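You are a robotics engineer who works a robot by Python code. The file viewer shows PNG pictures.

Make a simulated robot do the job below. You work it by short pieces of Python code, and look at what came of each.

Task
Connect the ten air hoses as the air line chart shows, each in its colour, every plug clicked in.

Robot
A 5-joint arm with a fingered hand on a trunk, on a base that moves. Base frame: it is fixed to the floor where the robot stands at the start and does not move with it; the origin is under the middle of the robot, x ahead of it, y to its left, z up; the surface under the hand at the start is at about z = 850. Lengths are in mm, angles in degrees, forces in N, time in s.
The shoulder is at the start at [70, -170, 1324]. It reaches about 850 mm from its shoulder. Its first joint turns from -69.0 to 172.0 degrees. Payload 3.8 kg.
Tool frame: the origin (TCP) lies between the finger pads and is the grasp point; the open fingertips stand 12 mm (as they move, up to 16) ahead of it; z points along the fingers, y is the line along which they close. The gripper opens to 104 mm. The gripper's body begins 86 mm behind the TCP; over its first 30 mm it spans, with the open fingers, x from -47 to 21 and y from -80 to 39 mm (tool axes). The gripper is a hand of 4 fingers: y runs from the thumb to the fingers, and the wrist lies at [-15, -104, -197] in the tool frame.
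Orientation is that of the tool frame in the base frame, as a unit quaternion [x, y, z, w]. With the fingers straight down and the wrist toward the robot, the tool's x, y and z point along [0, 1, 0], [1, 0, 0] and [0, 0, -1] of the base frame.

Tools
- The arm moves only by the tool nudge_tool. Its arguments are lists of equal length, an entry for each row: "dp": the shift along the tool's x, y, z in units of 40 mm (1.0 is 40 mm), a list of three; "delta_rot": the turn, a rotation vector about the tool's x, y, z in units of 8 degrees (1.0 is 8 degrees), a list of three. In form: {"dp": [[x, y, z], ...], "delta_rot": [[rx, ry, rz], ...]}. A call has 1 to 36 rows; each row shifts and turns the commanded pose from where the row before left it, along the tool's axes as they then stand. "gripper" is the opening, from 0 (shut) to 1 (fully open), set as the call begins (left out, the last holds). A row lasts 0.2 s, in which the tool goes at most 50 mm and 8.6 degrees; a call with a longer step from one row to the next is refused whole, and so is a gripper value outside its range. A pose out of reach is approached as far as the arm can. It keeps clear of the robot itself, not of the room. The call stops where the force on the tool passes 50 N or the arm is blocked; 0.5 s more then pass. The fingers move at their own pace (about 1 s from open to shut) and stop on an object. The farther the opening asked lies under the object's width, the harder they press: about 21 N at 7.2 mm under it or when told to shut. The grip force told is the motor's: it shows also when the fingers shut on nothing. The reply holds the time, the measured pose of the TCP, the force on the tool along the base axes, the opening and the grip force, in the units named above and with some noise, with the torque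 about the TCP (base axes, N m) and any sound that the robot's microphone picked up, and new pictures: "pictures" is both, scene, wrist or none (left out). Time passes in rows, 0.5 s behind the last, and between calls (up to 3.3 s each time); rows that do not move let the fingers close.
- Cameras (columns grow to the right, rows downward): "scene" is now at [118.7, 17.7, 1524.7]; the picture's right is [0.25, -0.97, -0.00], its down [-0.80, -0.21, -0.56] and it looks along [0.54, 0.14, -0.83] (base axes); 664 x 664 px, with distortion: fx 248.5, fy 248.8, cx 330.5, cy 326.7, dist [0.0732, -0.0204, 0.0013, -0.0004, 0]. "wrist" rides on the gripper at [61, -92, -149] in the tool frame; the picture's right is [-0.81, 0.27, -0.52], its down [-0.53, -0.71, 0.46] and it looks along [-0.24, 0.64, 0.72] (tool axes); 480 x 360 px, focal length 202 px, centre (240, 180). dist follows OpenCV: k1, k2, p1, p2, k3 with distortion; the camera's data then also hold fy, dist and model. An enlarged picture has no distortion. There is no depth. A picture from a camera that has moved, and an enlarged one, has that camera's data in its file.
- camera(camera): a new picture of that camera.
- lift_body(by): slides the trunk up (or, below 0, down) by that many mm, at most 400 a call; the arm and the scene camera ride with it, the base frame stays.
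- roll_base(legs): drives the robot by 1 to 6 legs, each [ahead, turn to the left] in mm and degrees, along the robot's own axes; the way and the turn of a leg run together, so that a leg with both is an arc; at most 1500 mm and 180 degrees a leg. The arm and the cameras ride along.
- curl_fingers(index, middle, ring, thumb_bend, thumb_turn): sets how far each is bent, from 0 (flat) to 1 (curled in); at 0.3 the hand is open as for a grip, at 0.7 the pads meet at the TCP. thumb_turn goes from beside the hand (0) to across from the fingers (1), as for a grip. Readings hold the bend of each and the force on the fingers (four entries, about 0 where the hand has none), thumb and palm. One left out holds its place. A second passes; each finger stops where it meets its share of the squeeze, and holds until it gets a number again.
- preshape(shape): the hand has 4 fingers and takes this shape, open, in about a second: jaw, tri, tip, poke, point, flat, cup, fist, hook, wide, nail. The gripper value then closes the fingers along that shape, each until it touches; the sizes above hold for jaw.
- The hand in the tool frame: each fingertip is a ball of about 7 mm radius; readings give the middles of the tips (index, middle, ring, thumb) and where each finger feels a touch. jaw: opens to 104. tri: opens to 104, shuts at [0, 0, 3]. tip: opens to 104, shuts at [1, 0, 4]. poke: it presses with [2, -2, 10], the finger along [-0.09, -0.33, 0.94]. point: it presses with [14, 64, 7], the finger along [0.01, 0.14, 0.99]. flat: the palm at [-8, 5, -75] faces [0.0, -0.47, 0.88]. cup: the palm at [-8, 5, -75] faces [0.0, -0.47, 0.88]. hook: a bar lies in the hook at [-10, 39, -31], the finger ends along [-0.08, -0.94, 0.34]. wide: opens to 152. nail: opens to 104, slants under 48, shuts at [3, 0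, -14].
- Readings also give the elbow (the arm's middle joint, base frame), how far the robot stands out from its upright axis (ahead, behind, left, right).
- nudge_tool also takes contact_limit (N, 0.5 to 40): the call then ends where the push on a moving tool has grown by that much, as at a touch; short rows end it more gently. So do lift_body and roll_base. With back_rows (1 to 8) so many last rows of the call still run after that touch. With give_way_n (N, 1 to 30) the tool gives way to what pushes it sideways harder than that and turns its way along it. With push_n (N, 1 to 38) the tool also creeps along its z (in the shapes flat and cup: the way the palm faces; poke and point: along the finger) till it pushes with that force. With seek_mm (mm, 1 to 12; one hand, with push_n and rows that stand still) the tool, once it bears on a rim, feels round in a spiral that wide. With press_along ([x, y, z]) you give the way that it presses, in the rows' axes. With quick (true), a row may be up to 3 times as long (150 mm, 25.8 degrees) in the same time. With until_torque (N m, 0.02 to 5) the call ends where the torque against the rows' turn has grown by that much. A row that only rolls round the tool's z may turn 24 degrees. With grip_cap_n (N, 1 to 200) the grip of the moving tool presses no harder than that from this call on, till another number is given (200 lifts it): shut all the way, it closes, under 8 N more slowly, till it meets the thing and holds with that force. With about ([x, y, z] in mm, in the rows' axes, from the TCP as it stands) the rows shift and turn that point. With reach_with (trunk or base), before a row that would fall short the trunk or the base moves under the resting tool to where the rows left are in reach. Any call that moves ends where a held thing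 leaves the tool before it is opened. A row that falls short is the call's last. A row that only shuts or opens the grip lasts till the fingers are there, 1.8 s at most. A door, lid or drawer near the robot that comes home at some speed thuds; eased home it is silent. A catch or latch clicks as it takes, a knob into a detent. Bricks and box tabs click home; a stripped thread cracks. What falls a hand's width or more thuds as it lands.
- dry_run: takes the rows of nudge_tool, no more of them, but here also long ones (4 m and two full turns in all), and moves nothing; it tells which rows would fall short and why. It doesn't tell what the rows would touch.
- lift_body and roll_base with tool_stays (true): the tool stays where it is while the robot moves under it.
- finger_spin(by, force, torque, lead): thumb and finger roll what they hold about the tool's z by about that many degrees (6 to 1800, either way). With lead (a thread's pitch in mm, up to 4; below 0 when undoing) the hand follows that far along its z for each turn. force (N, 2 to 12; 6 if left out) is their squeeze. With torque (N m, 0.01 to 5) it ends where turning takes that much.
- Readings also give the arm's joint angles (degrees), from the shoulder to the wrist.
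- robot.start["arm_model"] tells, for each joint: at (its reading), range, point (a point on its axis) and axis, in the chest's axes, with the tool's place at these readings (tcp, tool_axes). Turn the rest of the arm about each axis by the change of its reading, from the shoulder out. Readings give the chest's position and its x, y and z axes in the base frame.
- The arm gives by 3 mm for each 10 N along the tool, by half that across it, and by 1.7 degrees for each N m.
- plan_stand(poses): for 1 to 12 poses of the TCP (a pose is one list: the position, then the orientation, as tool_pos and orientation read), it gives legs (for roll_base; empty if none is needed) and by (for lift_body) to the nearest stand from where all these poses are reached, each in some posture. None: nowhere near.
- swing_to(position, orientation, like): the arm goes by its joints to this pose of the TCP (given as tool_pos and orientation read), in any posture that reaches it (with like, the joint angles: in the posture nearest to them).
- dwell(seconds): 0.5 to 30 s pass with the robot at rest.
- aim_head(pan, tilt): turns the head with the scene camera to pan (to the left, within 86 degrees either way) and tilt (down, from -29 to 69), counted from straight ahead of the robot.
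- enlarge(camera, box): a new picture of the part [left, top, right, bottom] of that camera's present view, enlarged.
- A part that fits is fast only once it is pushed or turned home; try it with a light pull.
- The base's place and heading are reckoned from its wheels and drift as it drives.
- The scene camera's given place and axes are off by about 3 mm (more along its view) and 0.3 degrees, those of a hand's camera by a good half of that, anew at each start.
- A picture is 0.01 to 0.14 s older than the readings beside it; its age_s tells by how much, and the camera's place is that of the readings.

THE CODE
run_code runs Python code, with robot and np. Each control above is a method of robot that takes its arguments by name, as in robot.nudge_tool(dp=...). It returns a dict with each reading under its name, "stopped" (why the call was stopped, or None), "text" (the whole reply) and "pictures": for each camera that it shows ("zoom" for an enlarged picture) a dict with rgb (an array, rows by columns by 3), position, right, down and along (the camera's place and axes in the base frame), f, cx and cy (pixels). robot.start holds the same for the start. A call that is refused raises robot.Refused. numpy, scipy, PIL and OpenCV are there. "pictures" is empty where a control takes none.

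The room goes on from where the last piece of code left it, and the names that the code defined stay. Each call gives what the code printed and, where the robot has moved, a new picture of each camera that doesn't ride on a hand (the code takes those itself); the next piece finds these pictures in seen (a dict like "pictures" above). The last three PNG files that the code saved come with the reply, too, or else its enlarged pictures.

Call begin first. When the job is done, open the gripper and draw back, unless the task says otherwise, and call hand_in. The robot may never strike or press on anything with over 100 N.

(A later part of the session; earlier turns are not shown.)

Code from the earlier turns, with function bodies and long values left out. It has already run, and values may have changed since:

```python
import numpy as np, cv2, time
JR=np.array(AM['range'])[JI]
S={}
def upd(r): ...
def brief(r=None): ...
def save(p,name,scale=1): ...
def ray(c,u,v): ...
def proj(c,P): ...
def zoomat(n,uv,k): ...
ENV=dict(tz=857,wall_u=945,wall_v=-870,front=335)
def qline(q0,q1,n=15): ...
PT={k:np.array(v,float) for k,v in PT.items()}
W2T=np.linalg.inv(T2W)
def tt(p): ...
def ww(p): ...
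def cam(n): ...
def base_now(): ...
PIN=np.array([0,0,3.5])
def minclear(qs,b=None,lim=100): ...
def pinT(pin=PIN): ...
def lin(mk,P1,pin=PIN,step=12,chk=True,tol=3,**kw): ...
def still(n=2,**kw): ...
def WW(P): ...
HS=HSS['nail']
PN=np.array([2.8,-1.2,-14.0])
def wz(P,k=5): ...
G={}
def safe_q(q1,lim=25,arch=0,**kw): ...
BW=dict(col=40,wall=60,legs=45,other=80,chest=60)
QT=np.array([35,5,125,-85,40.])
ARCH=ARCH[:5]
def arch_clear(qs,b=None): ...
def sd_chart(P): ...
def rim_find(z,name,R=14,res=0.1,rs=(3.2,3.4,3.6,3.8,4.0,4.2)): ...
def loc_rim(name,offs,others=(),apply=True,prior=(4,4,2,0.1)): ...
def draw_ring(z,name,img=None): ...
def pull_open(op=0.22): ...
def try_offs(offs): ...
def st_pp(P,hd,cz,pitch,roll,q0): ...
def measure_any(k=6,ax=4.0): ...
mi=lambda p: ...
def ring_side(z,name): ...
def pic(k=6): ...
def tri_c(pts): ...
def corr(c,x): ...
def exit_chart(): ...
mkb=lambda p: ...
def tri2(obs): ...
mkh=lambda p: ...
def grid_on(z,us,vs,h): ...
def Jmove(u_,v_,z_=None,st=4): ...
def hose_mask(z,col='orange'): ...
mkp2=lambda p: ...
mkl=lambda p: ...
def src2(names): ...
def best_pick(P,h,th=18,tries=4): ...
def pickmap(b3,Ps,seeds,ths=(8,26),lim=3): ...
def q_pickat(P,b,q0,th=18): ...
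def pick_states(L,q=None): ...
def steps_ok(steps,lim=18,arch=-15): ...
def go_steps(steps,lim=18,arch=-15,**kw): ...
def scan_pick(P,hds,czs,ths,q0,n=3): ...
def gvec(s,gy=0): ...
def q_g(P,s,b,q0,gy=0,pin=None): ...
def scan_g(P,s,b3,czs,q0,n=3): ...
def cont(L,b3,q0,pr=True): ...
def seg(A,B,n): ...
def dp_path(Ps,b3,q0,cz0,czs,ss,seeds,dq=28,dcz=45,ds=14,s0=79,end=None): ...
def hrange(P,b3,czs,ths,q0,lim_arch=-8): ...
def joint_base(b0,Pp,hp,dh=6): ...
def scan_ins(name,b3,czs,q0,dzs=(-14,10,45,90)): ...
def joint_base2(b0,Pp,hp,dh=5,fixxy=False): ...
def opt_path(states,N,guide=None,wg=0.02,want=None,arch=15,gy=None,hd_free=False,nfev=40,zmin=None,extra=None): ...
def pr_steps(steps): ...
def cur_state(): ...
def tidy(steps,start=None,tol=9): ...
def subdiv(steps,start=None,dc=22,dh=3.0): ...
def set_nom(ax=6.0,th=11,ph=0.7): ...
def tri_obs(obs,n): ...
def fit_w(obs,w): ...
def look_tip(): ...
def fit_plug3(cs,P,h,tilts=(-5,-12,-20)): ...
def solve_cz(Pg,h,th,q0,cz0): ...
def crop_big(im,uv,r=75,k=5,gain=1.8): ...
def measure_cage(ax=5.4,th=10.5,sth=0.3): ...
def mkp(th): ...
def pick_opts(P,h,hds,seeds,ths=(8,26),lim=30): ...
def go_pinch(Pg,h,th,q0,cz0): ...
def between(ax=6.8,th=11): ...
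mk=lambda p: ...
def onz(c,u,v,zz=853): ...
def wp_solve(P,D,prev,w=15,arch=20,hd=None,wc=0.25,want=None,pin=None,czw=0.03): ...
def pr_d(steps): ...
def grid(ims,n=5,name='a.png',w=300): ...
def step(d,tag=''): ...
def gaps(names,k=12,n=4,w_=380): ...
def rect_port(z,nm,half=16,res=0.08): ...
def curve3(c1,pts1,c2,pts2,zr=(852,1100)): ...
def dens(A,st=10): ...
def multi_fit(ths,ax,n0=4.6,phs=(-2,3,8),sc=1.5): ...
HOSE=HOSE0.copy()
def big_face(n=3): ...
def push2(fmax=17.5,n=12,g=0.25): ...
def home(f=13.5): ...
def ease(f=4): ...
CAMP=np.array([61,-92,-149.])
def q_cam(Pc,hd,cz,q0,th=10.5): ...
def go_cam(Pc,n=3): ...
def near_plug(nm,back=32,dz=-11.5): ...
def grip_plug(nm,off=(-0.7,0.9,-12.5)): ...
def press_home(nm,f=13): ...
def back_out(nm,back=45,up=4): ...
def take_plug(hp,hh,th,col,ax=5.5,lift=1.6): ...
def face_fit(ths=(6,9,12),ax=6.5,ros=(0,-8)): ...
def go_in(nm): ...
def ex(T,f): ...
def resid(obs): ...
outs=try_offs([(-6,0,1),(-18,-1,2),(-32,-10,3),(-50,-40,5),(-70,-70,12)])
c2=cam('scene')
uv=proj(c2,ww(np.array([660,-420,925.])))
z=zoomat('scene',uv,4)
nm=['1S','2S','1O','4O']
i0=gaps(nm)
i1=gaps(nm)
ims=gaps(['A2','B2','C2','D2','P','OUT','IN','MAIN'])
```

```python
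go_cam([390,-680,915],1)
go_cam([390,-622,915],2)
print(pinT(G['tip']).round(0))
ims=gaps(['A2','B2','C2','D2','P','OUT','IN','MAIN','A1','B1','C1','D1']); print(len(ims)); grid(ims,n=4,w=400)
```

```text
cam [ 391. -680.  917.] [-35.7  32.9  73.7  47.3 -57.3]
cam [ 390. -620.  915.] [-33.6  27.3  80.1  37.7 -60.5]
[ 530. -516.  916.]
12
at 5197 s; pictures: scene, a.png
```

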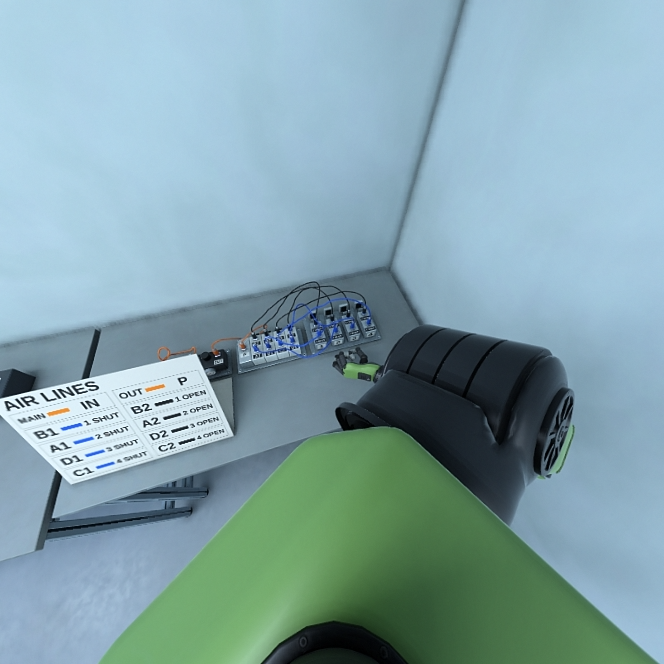

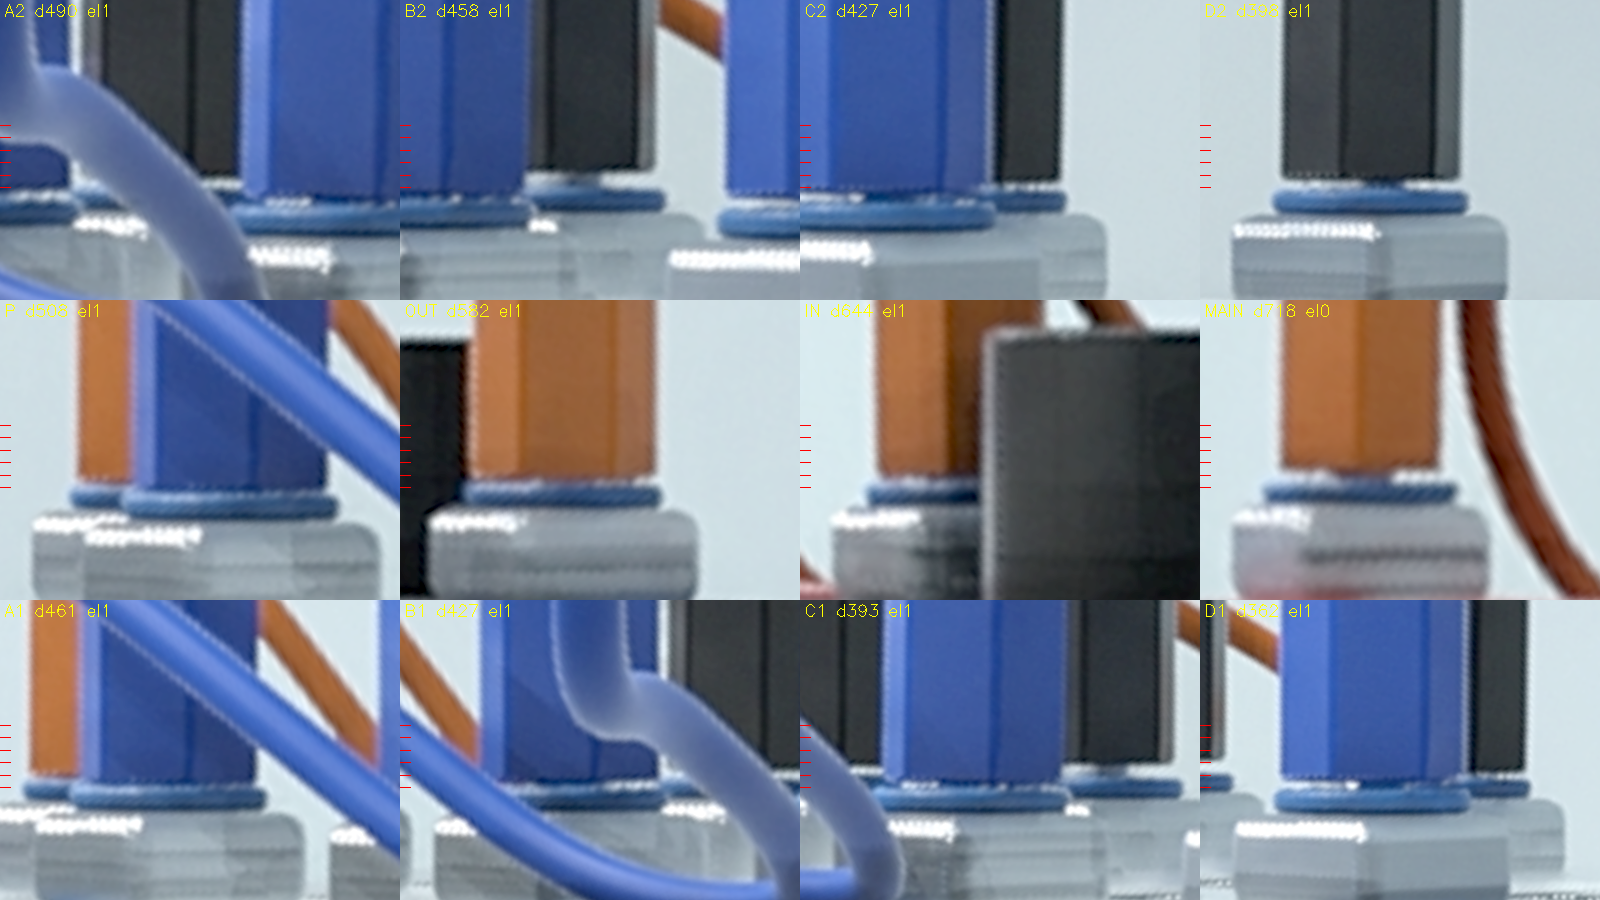

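```python
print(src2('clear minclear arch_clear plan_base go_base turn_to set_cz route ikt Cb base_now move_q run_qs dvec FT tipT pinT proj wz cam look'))
print({k:(np.array(v).shape) for k,v in HOSE.items()} if isinstance(HOSE,dict) else np.array(HOSE).shape)
print(QT, CAMP, PIN, PN)
print(robot.start['arm_model'])
```

```text
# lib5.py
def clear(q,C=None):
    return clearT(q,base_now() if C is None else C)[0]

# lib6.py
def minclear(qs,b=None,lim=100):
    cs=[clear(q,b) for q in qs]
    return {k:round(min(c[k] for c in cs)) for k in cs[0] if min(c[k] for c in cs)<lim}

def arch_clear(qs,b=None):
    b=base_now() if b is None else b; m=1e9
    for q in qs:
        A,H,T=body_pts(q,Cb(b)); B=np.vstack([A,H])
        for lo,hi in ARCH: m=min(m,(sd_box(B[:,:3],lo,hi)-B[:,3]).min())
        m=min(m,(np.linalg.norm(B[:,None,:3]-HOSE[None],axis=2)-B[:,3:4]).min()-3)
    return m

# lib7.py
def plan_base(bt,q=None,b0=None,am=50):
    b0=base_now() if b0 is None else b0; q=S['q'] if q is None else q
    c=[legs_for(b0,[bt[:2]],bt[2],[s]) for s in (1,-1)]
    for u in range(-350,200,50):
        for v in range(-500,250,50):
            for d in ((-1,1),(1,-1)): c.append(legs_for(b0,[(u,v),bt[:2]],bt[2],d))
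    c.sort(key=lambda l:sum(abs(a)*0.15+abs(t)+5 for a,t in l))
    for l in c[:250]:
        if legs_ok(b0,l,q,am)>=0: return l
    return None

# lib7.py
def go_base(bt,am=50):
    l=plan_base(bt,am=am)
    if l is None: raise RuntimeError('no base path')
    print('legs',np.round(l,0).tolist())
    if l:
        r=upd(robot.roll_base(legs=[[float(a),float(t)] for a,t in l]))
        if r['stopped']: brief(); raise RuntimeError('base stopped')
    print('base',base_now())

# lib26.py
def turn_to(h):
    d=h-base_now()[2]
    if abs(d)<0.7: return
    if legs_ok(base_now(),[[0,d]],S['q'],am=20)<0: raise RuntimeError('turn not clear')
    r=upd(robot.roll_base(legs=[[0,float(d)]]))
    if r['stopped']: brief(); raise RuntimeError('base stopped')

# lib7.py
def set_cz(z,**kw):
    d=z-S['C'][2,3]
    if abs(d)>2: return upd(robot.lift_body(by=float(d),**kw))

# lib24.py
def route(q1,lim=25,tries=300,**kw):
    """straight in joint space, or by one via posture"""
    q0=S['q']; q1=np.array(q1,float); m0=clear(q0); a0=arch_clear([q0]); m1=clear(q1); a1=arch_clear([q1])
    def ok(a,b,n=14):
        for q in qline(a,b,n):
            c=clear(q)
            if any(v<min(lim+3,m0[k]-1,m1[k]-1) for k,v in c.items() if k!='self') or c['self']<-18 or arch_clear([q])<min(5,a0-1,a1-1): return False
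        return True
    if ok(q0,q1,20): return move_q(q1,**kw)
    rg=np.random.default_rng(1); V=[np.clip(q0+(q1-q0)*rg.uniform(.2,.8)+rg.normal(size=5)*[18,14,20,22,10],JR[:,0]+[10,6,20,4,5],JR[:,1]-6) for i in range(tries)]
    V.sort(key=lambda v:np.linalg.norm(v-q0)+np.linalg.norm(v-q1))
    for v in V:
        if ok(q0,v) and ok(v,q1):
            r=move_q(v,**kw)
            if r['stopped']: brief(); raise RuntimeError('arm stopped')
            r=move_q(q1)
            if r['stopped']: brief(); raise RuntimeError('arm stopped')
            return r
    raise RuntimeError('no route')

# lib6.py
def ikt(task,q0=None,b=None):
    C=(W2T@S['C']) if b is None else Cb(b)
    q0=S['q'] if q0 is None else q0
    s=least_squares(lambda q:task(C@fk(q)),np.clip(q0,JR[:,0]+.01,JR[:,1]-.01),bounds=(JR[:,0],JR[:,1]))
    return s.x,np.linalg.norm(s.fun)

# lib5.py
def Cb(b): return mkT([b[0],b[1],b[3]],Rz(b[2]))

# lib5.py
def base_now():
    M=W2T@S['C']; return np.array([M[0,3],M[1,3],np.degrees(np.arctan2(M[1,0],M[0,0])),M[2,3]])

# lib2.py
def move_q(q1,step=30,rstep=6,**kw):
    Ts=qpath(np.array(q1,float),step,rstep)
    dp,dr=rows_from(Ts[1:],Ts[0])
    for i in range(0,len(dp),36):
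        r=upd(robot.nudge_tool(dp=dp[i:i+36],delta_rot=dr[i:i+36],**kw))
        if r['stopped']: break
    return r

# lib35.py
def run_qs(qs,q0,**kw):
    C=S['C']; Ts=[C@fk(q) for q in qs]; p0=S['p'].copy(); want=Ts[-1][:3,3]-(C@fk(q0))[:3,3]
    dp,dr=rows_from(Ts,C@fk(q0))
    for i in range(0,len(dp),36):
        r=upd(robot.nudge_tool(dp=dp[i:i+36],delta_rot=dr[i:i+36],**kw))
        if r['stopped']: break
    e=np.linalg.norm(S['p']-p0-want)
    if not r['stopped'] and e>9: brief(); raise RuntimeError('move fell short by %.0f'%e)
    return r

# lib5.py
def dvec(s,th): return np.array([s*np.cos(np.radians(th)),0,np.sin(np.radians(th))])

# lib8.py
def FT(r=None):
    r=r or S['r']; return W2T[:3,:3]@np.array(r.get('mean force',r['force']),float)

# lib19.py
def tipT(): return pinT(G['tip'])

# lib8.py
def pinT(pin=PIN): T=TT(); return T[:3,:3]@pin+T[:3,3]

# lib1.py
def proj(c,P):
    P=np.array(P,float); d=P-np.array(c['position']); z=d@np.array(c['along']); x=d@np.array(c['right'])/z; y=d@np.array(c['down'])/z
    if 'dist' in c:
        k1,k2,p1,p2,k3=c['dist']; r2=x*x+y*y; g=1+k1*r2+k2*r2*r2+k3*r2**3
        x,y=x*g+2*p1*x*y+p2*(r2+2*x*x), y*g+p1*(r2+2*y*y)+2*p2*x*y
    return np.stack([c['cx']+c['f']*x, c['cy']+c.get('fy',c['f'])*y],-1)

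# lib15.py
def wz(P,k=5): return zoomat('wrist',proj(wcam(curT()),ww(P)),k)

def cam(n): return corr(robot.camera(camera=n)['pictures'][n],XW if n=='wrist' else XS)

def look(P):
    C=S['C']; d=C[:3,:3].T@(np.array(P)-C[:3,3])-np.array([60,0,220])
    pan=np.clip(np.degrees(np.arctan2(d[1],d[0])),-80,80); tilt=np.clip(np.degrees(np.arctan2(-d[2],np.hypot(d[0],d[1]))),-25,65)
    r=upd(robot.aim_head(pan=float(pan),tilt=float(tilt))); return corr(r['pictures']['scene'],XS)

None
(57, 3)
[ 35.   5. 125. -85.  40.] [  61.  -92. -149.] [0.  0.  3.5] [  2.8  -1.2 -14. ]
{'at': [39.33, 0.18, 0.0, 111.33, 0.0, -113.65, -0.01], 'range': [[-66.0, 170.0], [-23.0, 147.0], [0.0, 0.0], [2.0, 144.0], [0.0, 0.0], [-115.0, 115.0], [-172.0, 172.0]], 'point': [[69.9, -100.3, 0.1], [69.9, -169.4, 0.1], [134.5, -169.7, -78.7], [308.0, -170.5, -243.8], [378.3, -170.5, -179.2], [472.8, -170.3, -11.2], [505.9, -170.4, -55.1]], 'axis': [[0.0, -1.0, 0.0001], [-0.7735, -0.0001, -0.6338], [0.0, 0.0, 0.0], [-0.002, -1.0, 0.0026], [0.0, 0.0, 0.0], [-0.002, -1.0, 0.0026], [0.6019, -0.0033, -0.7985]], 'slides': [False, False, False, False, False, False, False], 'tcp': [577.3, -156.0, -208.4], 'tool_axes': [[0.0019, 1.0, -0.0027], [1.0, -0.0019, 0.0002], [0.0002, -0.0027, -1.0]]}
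at 5197 s; pictures: none, as the robot has not moved
```

```python
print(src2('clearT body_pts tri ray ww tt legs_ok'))
print(ARCH); print(JR)
c2=cam('scene'); uv=proj(c2,ww(np.array([680,-275,965.]))); Z0=zoomat('scene',uv,7); save(Z0['rgb'],'b.png',1.6)
W0=cam('wrist'); save(W0['rgb'],'a.png',2)
WZ0=wz(np.array([680,-275,975.]),3); save(WZ0['rgb'],'c.png',2)
```

```text
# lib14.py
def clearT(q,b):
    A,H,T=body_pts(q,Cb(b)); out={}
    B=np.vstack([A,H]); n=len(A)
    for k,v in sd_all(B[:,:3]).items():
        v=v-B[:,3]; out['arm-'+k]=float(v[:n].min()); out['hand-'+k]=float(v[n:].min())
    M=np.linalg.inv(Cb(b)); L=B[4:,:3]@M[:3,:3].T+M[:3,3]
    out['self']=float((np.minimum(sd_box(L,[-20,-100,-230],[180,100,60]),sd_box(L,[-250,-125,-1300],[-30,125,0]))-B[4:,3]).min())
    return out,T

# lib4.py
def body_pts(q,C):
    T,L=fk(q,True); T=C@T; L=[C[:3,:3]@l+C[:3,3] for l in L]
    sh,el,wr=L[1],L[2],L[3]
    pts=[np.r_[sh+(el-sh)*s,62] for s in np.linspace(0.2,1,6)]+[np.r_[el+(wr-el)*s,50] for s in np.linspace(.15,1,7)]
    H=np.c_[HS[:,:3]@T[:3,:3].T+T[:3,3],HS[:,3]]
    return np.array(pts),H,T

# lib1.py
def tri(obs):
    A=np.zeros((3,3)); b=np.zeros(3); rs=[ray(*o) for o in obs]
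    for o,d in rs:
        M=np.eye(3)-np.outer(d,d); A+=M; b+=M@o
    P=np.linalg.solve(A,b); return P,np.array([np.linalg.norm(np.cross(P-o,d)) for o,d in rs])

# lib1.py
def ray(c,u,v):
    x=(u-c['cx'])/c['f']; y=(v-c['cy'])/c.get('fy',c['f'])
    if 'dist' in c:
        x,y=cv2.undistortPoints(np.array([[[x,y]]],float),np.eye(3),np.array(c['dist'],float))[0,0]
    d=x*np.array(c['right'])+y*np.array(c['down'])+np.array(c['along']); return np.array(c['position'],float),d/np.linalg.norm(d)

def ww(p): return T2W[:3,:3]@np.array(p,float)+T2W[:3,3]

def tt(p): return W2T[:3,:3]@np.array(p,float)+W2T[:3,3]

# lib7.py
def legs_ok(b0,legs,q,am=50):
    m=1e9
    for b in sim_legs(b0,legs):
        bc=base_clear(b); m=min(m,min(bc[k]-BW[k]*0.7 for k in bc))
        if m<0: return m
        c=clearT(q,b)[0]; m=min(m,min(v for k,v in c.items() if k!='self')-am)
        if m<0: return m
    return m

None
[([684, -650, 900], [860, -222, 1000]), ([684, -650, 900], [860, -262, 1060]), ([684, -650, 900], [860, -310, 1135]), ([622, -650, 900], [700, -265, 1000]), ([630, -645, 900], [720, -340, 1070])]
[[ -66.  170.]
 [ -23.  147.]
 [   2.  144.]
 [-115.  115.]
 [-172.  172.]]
at 5197 s; pictures: b.png, a.png, c.png
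```

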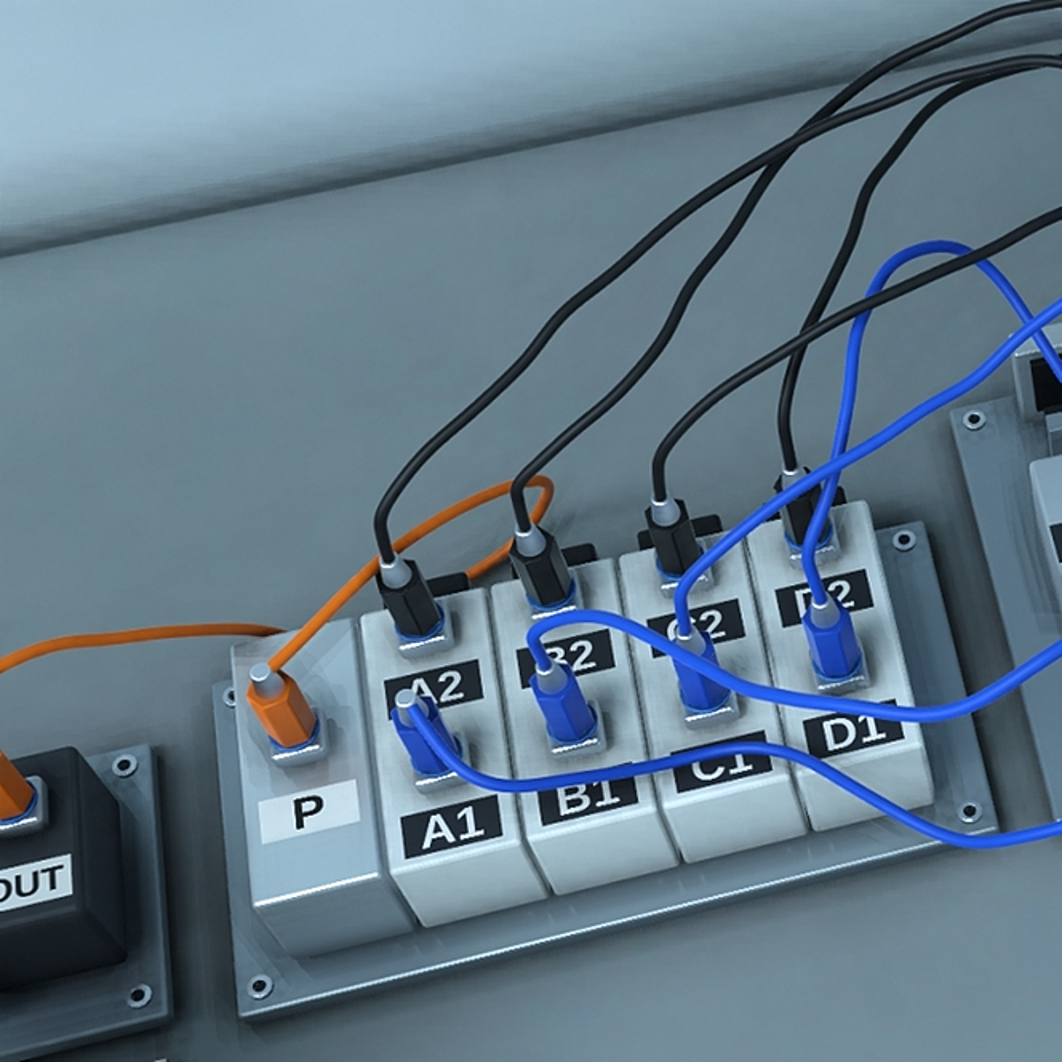

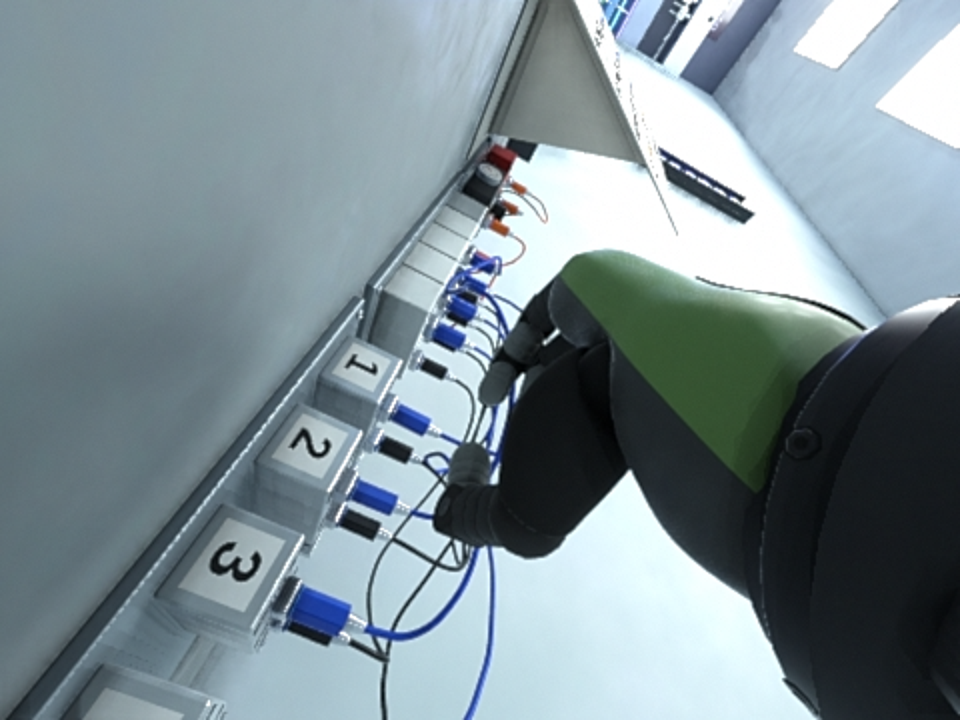

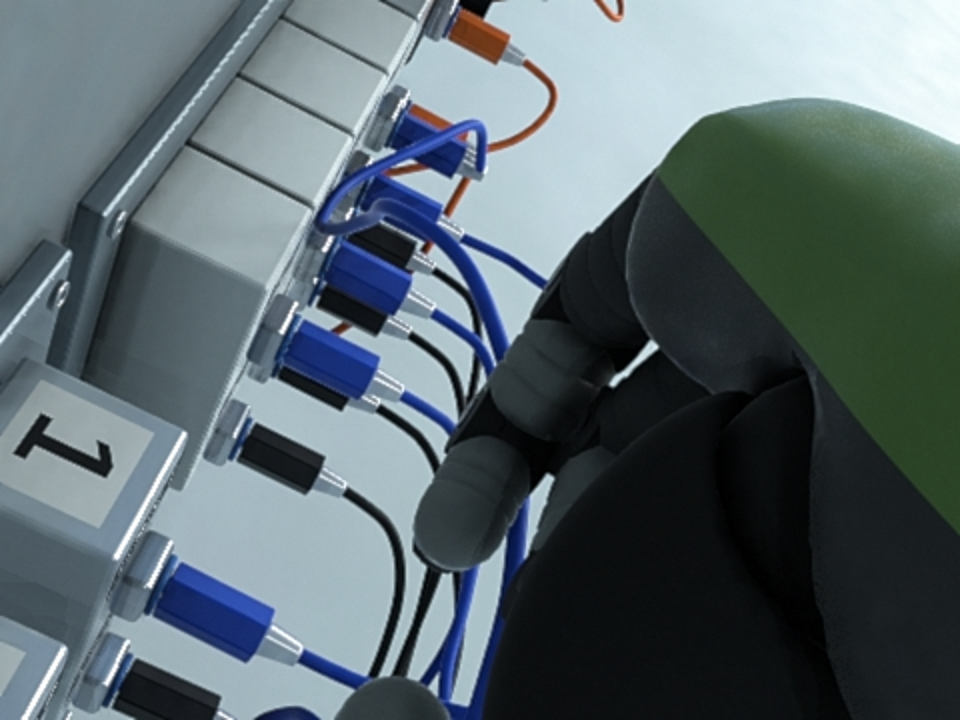

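```python
print(HS.round(0)); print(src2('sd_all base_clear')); print(BW)
go_cam([360,-660,940],1)
go_cam([340,-660,1040],2)
print(pinT(G['tip']).round(0), minclear([S['q']],lim=200), arch_clear([S['q']]))
```

```text
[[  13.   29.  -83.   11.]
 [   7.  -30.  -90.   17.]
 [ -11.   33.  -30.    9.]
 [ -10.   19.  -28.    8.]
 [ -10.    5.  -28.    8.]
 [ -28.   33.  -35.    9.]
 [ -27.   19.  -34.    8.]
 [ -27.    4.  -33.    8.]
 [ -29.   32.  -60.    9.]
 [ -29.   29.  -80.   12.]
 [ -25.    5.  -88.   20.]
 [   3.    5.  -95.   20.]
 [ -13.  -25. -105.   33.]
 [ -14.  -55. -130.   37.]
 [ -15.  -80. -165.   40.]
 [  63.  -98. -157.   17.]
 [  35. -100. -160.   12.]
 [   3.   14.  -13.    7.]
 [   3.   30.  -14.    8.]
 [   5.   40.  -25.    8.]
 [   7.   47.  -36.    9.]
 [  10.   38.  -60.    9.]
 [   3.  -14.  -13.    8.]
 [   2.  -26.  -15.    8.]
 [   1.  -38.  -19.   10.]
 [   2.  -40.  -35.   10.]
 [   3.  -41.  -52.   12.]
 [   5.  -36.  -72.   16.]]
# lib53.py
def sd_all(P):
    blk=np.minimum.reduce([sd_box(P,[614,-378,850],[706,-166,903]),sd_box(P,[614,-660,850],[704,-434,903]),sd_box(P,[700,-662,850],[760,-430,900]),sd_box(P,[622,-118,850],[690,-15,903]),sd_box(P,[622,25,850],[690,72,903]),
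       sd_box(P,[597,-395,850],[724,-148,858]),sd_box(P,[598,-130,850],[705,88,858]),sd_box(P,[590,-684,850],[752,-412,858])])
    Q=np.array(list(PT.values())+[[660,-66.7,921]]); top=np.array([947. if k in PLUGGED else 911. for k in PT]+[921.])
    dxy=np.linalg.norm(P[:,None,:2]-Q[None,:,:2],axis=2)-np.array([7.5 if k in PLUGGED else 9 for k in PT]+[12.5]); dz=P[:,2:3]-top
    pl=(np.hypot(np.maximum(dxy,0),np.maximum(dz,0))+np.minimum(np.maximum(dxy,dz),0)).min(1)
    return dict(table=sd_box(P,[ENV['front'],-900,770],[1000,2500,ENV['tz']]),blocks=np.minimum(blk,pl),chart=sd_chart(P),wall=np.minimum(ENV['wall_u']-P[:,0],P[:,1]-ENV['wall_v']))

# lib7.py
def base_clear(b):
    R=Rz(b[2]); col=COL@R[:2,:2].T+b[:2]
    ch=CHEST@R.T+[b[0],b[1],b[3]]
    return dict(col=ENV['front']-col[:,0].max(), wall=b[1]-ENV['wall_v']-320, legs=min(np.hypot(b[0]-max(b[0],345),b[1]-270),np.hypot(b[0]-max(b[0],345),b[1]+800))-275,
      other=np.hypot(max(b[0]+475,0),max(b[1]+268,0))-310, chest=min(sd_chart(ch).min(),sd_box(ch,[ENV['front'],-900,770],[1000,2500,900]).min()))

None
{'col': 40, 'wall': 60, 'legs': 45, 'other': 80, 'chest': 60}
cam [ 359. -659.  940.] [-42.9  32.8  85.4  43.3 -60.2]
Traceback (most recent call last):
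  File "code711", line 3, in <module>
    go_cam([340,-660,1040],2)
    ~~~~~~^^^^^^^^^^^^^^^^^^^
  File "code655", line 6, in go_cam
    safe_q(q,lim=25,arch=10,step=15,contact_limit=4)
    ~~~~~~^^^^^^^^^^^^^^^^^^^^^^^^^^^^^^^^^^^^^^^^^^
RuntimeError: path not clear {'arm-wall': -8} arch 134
at 5203 s; pictures: scene
```

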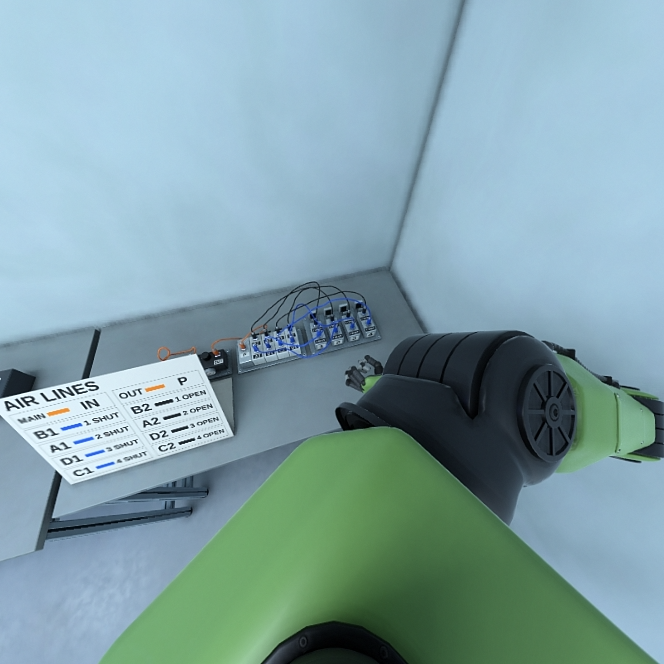

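```python
brief(); print(minclear([S['q']],lim=300), arch_clear([S['q']]), base_now(), ENV, pinT(G['tip']).round(0))
print(S['r']['text'])
for Pc in ([360,-600,1000],[360,-560,1020],[340,-560,1000],[380,-600,1020]):
    b=base_now(); q,e,_,T=q_cam(np.array(Pc,float),b[2],b[3],S['q']); qs=qline(S['q'],q,12)
    print(Pc,q.round(0),round(e,1),minclear(qs),round(arch_clear(qs)),(T[:3,:3]@G['tip']+T[:3,3]).round(0))
```

```text
t 5202.8 p [626.1, -284.4, 1022.4] q [-52.2  40.5  98.1  42.2 -60.3] F [-0.1, -0.1, 0.6] w 21.5 ff 0.1 base [224.0, -328.2, 54.1] cz 1474.8 stop None
   >> joints allow a turn about the tool's z of: [0.0, 0.0]
{'arm-table': 174, 'hand-table': 123, 'arm-blocks': 287, 'hand-blocks': 186, 'arm-wall': 26, 'hand-wall': 179, 'self': 168} 134.0437728546582 [  74.98 -384.89   30.13 1475.39] {'tz': 850, 'wall_u': 950, 'wall_v': -868, 'front': 328} [ 451. -516.  991.]
time_s: 5202.8
tool_pos: [626.1, -284.4, 1022.4]
orientation: [-0.308, 0.704, 0.253, 0.588]
force: [-0.1, -0.1, 0.6]
ft_torque: [-0.03, 0.02, -0.01]
width: 21.5
finger_force: 0.1
shape: nail
bend: [0.72, 0.93, 0.95, 0.5, 1.0]
finger forces: [0.0, 0.0, 0.1, 0.0, 0.1, 0.0]
fingertips: [[2.6, 18.1, -14.2], [-9.4, -4.3, -46.7], [-24.9, -7.5, -54.8], [2.4, -18.9, -15.0]]
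joint angles: [-52.2, 40.5, 0.0, 98.1, 0.0, 42.2, -60.3]
elbow: [469.8, -647.4, 1292.1]
joints allow a turn about the tool's z of: [0.0, 0.0]
trunk travel left (down, up): [-928.0, 12.0]
robot x, y, heading: [224.0, -328.2, 54.1]
stands out: [272.0, 272.0, 309.0, 461.0]
chest position: [223.6, -324.5, 1474.8]
chest axes: [[0.5866, 0.8099, 0.0001], [-0.8099, 0.5866, 0.0002], [0.0001, -0.0002, 1.0]]
head pan, tilt: [-45.2, 57.3]
[360, -600, 1000] [-47.  34. 106.  28. -61.] 0.0 {'arm-wall': 26} 87 [ 478. -472. 1001.]
[360, -560, 1020] [-45.  29. 113.  18. -63.] 0.0 {'arm-wall': 26} 61 [ 487. -441. 1021.]
[340, -560, 1000] [-46.  25. 110.  20. -66.] 0.0 {'arm-wall': 26} 79 [ 473. -448. 1001.]
[380, -600, 1020] [-47.  39. 109.  27. -58.] 0.0 {'arm-wall': 26} 72 [ 489. -464. 1021.]
at 5203 s; pictures: none, as the robot has not moved
```

```python
b=base_now(); q,e,_,T=q_cam(np.array([350,-610,1000.]),b[2],b[3],S['q']); print(minclear(qline(S['q'],q,12)),arch_clear([q]))
safe_q(q,lim=25,arch=10,step=15,contact_limit=4)
r=upd(robot.preshape(shape='point')); print(r['bend'],r['fingertips'])
IDX={}
c=cam('scene'); za=zoomat('scene',proj(c,ww(pinT(np.array([0,30,-50.])))),5)
for bnd in (0.2,0.1,0.0):
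    r=upd(robot.curl_fingers(index=bnd)); print(r['bend'],r['fingertips']); IDX[bnd]=r['fingertips'][0]
zb=zoomat('scene',proj(c,ww(pinT(np.array([0,30,-50.])))),5)
save(np.hstack([za['rgb'],zb['rgb']]),'b.png',1.2); save(cam('wrist')['rgb'],'a.png',2)
```

```text
{'arm-wall': 26} 102.23529717482384
[0.28, 0.98, 0.97, 0.99, 0.62] [[13.8, 63.3, -1.0], [-8.9, -7.1, -55.4], [-25.0, -10.7, -58.3], [18.6, 32.6, -27.2]]
[0.24, 1.0, 1.0, 1.0, 0.87] [[7.6, 68.5, -3.0], [-10.2, -6.6, -56.8], [-25.1, -10.0, -63.2], [17.9, 30.3, -26.4]]
[0.11, 1.0, 1.0, 1.0, 0.87] [[9.0, 83.0, -10.8], [-10.2, -6.6, -56.8], [-25.1, -10.0, -63.2], [17.9, 30.3, -26.4]]
[0.09, 1.0, 1.0, 1.0, 0.87] [[11.3, 85.9, -13.0], [-10.2, -6.6, -56.8], [-25.1, -10.0, -63.2], [17.9, 30.3, -26.4]]
at 5210 s; pictures: scene, b.png, a.png
```

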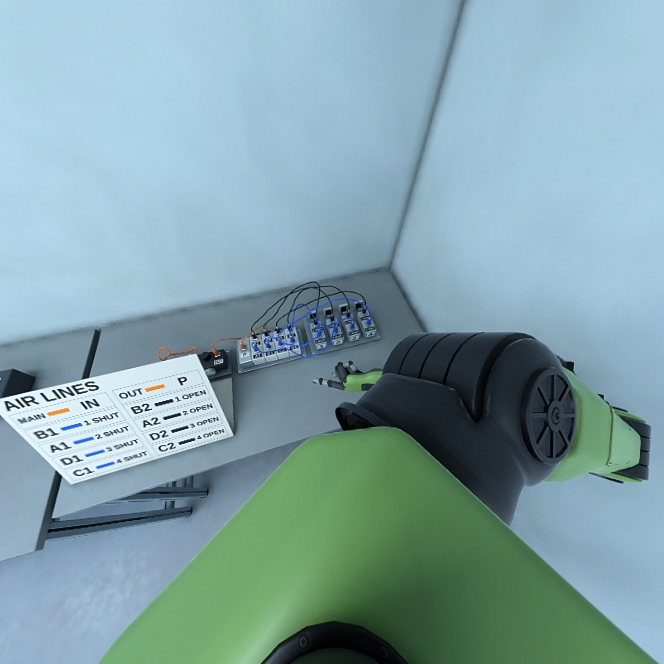

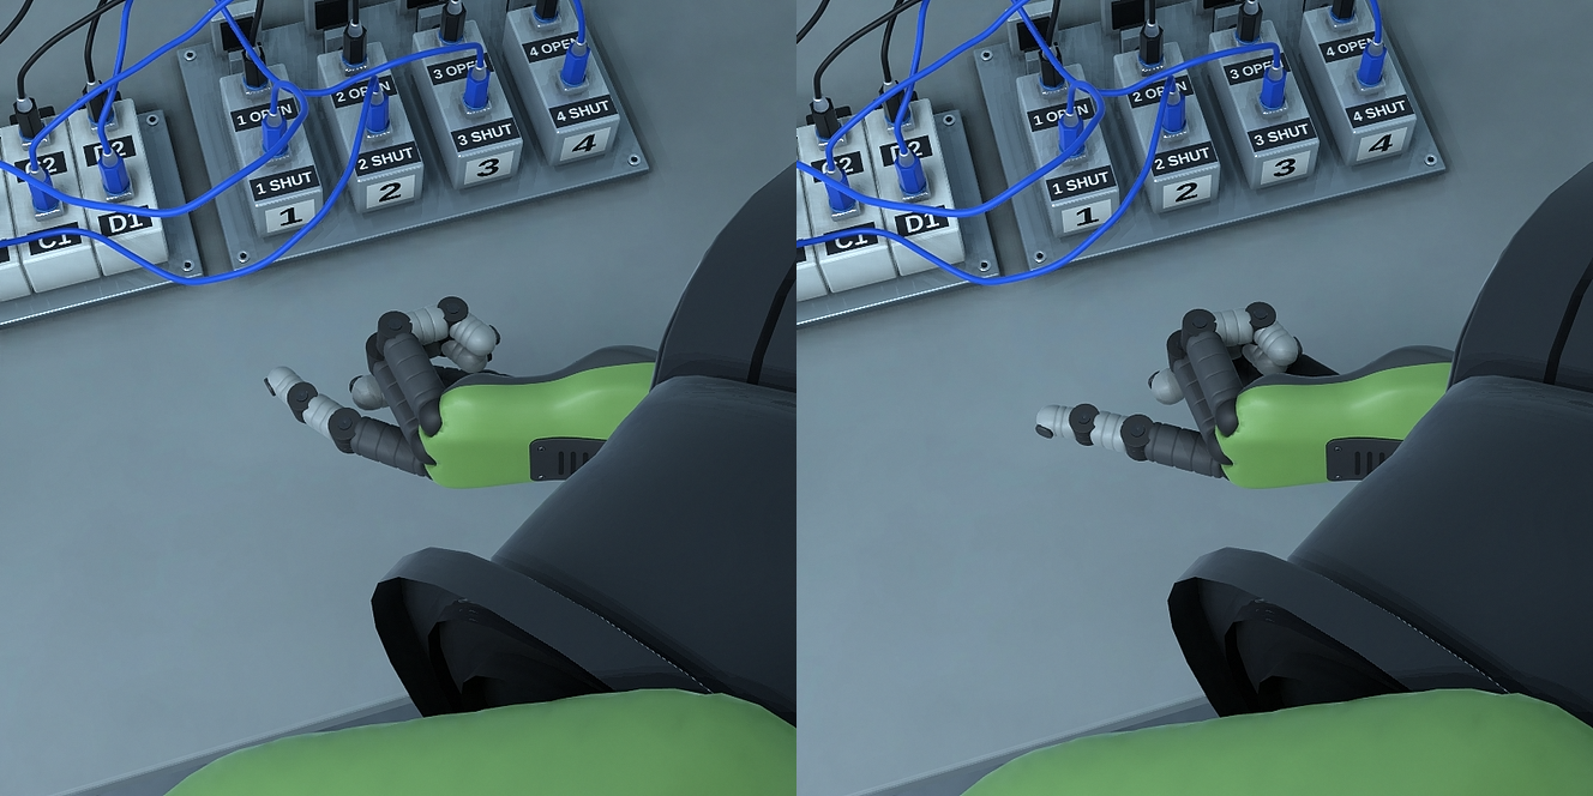

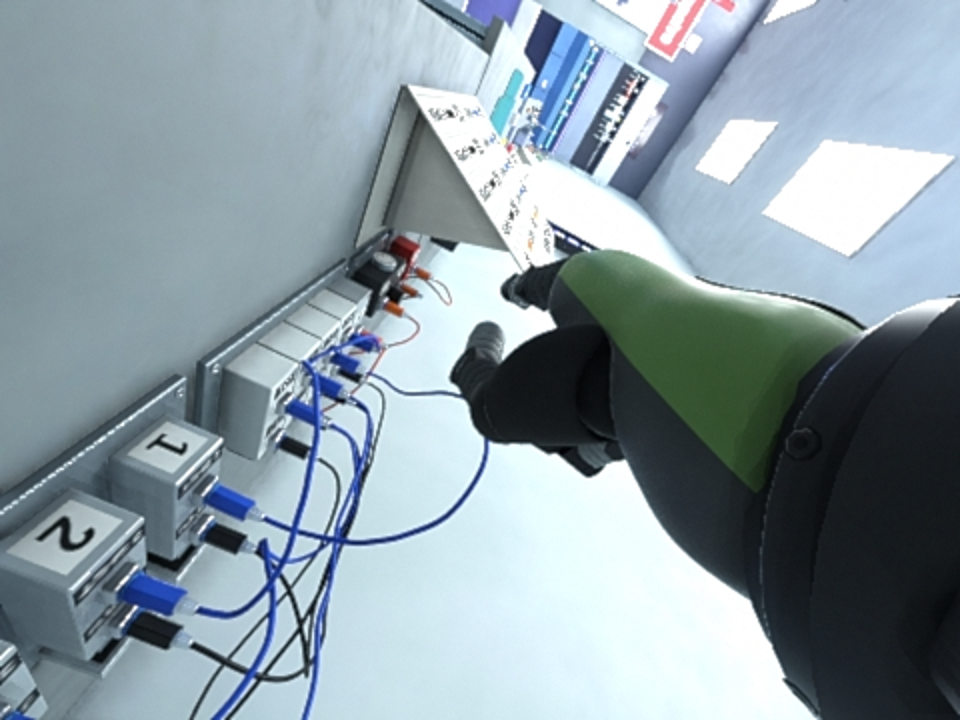

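```python
print(HOSE.round(0).astype(int).tolist())
W1=wz(np.array([650,-340,1000.]),2.2)
c=cam('scene'); Z1=zoomat('scene',proj(c,ww(np.array([660,-320,990.]))),5)
def ov(z,P,k=1.5,col=(255,255,0)):
    im=cv2.resize(z['rgb'],None,fx=k,fy=k,interpolation=cv2.INTER_CUBIC).copy()
    for p in P:
        uv=proj(z,ww(p))*k; cv2.circle(im,(int(uv[0]),int(uv[1])),3,col,1)
    return im
save(ov(W1,HOSE,2),'a.png',1); save(ov(Z1,HOSE),'b.png',1); print(W1['rgb'].shape,Z1['rgb'].shape)
```

```text
[[641, -272, 915], [641, -272, 924], [641, -272, 932], [641, -272, 941], [641, -272, 950], [641, -272, 950], [640, -272, 958], [639, -273, 967], [638, -274, 975], [637, -274, 983], [636, -274, 992], [635, -275, 1000], [635, -275, 1000], [629, -279, 1007], [623, -283, 1013], [618, -288, 1020], [612, -292, 1027], [606, -296, 1033], [600, -300, 1040], [600, -300, 1040], [593, -307, 1042], [587, -313, 1045], [580, -320, 1048], [573, -327, 1050], [567, -333, 1052], [560, -340, 1055], [560, -340, 1055], [557, -349, 1056], [553, -358, 1057], [550, -367, 1058], [546, -376, 1059], [543, -385, 1060], [543, -385, 1060], [546, -394, 1060], [550, -403, 1060], [553, -412, 1060], [557, -421, 1060], [560, -430, 1060], [560, -430, 1060], [566, -436, 1057], [571, -441, 1054], [577, -447, 1051], [583, -453, 1049], [589, -459, 1046], [594, -464, 1043], [600, -470, 1040], [600, -470, 1040], [604, -468, 1032], [608, -467, 1024], [612, -466, 1016], [616, -464, 1008], [620, -462, 1000], [625, -461, 992], [629, -460, 984], [633, -458, 976], [637, -456, 968], [641, -455, 960]]
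(360, 480, 3) (664, 664, 3)
at 5210 s; pictures: a.png, b.png
```

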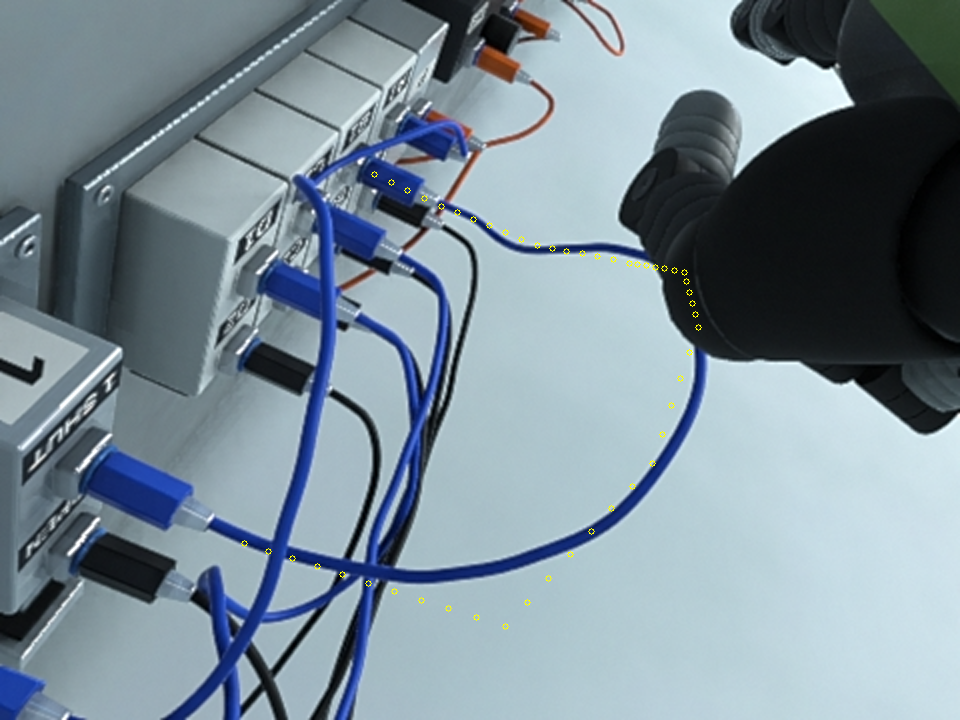

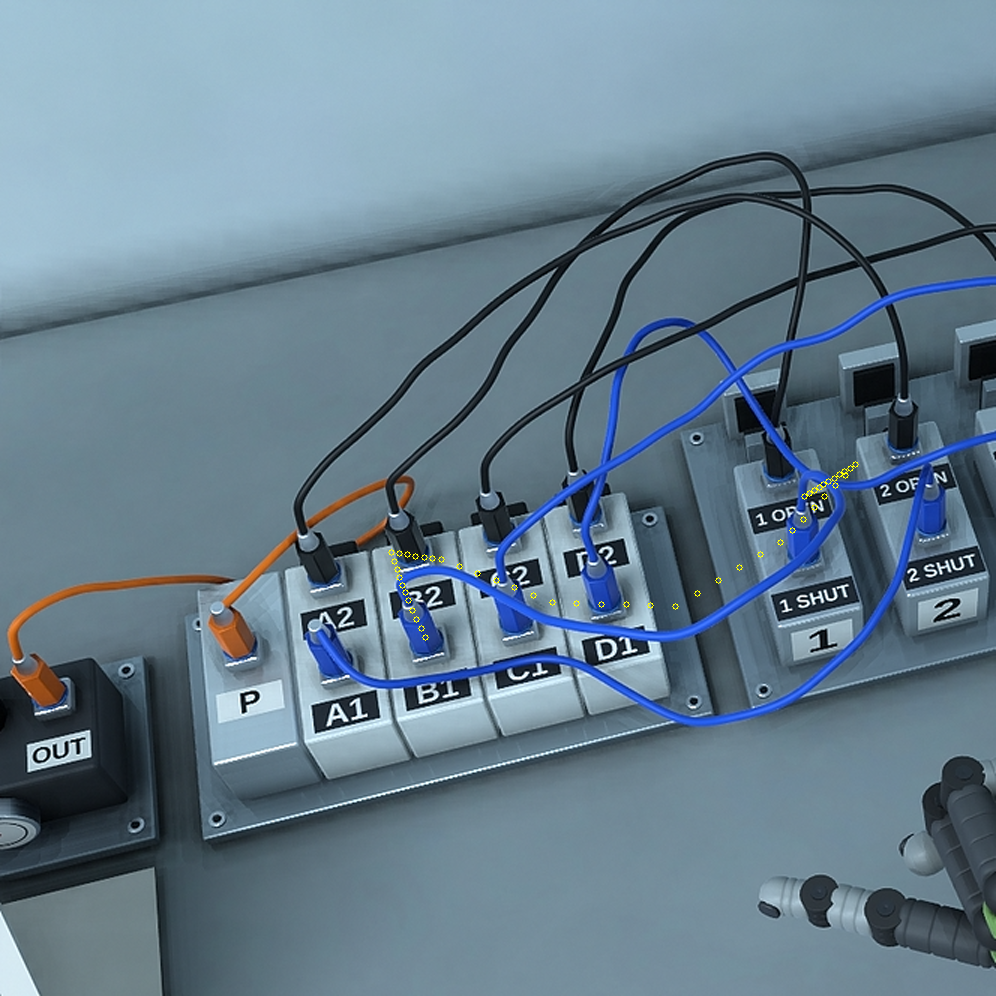

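```python
def dens(P,st=3):
    P=np.array(P,float); s=np.r_[0,np.cumsum(np.linalg.norm(np.diff(P,axis=0),axis=1))]; t=np.linspace(0,s[-1],int(s[-1]/st)+2)
    return np.stack([np.interp(t,s,P[:,i]) for i in range(P.shape[1])],1)
def curve3(zp,wp,zr=(895,1120)):
    Wp=dens(wp,1)/2; out=[]
    for u,v in zp:
        o,d=ray(Z1,u/1.5,v/1.5); o=tt(o); d=W2T[:3,:3]@d
        zs=np.arange(zr[0],zr[1],0.5); P=o+d*((zs-o[2])/d[2])[:,None]
        uv=proj(W1,WW(P)); e=np.linalg.norm(uv[:,None]-Wp[None],axis=2).min(1); i=e.argmin(); out.append(np.r_[P[i],e[i]])
    return np.array(out)
wA2=[(442,225),(465,240),(476,270),(468,320),(452,380),(430,450),(400,530),(360,620),(330,700)]
CV={}
CV['A2']=curve3([(305,530),(300,505),(312,480),(350,440),(395,397),(420,362),(470,322),(540,272),(620,225),(700,200),(760,195)],wA2)
CV['B2']=curve3([(397,512),(392,485),(405,462),(450,422),(490,375),(515,325),(570,260),(620,210)],[(412,270),(440,290),(450,340),(435,410),(410,500),(360,620),(320,720)])
CV['C2']=curve3([(487,490),(485,462),(505,432),(560,395),(650,350),(740,308)],[(358,320),(395,340),(420,390),(425,440),(405,520),(360,620),(320,720)])
CV['C1']=curve3([(503,575),(503,545),(530,512),(600,470),(700,410),(760,360)],[(412,260),(435,280),(445,310),(440,370),(420,430),(390,490),(372,560),(365,620),(345,720)])
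CV['P']=curve3([(222,605),(270,562),(320,515),(370,485),(400,479)],[(483,148),(460,190),(430,230),(400,252),(345,287)])
CV['A1']=curve3([(320,630),(345,665),(385,685),(460,675),(540,660),(580,668),(660,708),(715,721),(780,705),(860,635),(905,550),(925,470)],[(468,150),(460,128),(440,127),(370,152),(315,180),(300,180),(322,215),(328,280),(320,380),(295,500),(270,590),(230,660),(175,715),(100,740)])
CV['B1']=curve3([(408,600),(403,582),(425,568),(470,578),(530,607),(600,630),(680,636),(750,605),(810,555),(840,505)],[(440,203),(480,220),(520,248),(600,245),(640,255),(685,290),(702,370),(680,440),(620,510),(520,558),(420,577),(330,562),(215,520)],(945,1120))
for k,v in CV.items(): print(k,v.round(0).astype(int).tolist())
```

```text
A2 [[689, -232, 952, 0], [694, -233, 966, 0], [699, -242, 976, 0], [711, -262, 982, 0], [724, -285, 989, 0], [738, -299, 992, 0], [752, -325, 997, 0], [769, -361, 1001, 0], [785, -402, 1004, 0], [781, -441, 1014, 19], [765, -467, 1026, 53]]
B2 [[688, -273, 952, 0], [693, -275, 966, 0], [698, -283, 974, 0], [707, -307, 986, 0], [723, -329, 992, 0], [744, -345, 998, 0], [772, -376, 1001, 0], [794, -404, 1004, 0]]
C2 [[691, -315, 950, 0], [695, -317, 965, 0], [698, -330, 980, 0], [701, -358, 994, 0], [710, -402, 1002, 0], [720, -446, 1004, 0]]
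C1 [[640, -315, 955, 0], [646, -319, 970, 0], [653, -334, 980, 0], [660, -368, 989, 0], [676, -417, 995, 0], [687, -448, 1006, 0]]
P [[663, -190, 946, 0], [680, -213, 946, 0], [707, -236, 936, 0], [731, -258, 918, 0], [728, -273, 920, 6]]
A1 [[668, -222, 898, 0], [621, -240, 942, 0], [606, -255, 942, 0], [618, -285, 914, 0], [622, -321, 903, 0], [608, -338, 912, 0], [575, -370, 919, 0], [556, -392, 930, 0], [548, -420, 948, 0], [561, -460, 968, 1], [591, -488, 979, 1], [641, -512, 960, 0]]
B1 [[639, -272, 954, 0], [637, -274, 972, 0], [617, -289, 1010, 0], [586, -310, 1044, 0], [570, -330, 1040, 0], [551, -355, 1041, 0], [535, -384, 1052, 0], [535, -412, 1062, 0], [552, -440, 1058, 0], [610, -465, 996, 0]]
at 5210 s; pictures: none, as the robot has not moved
```

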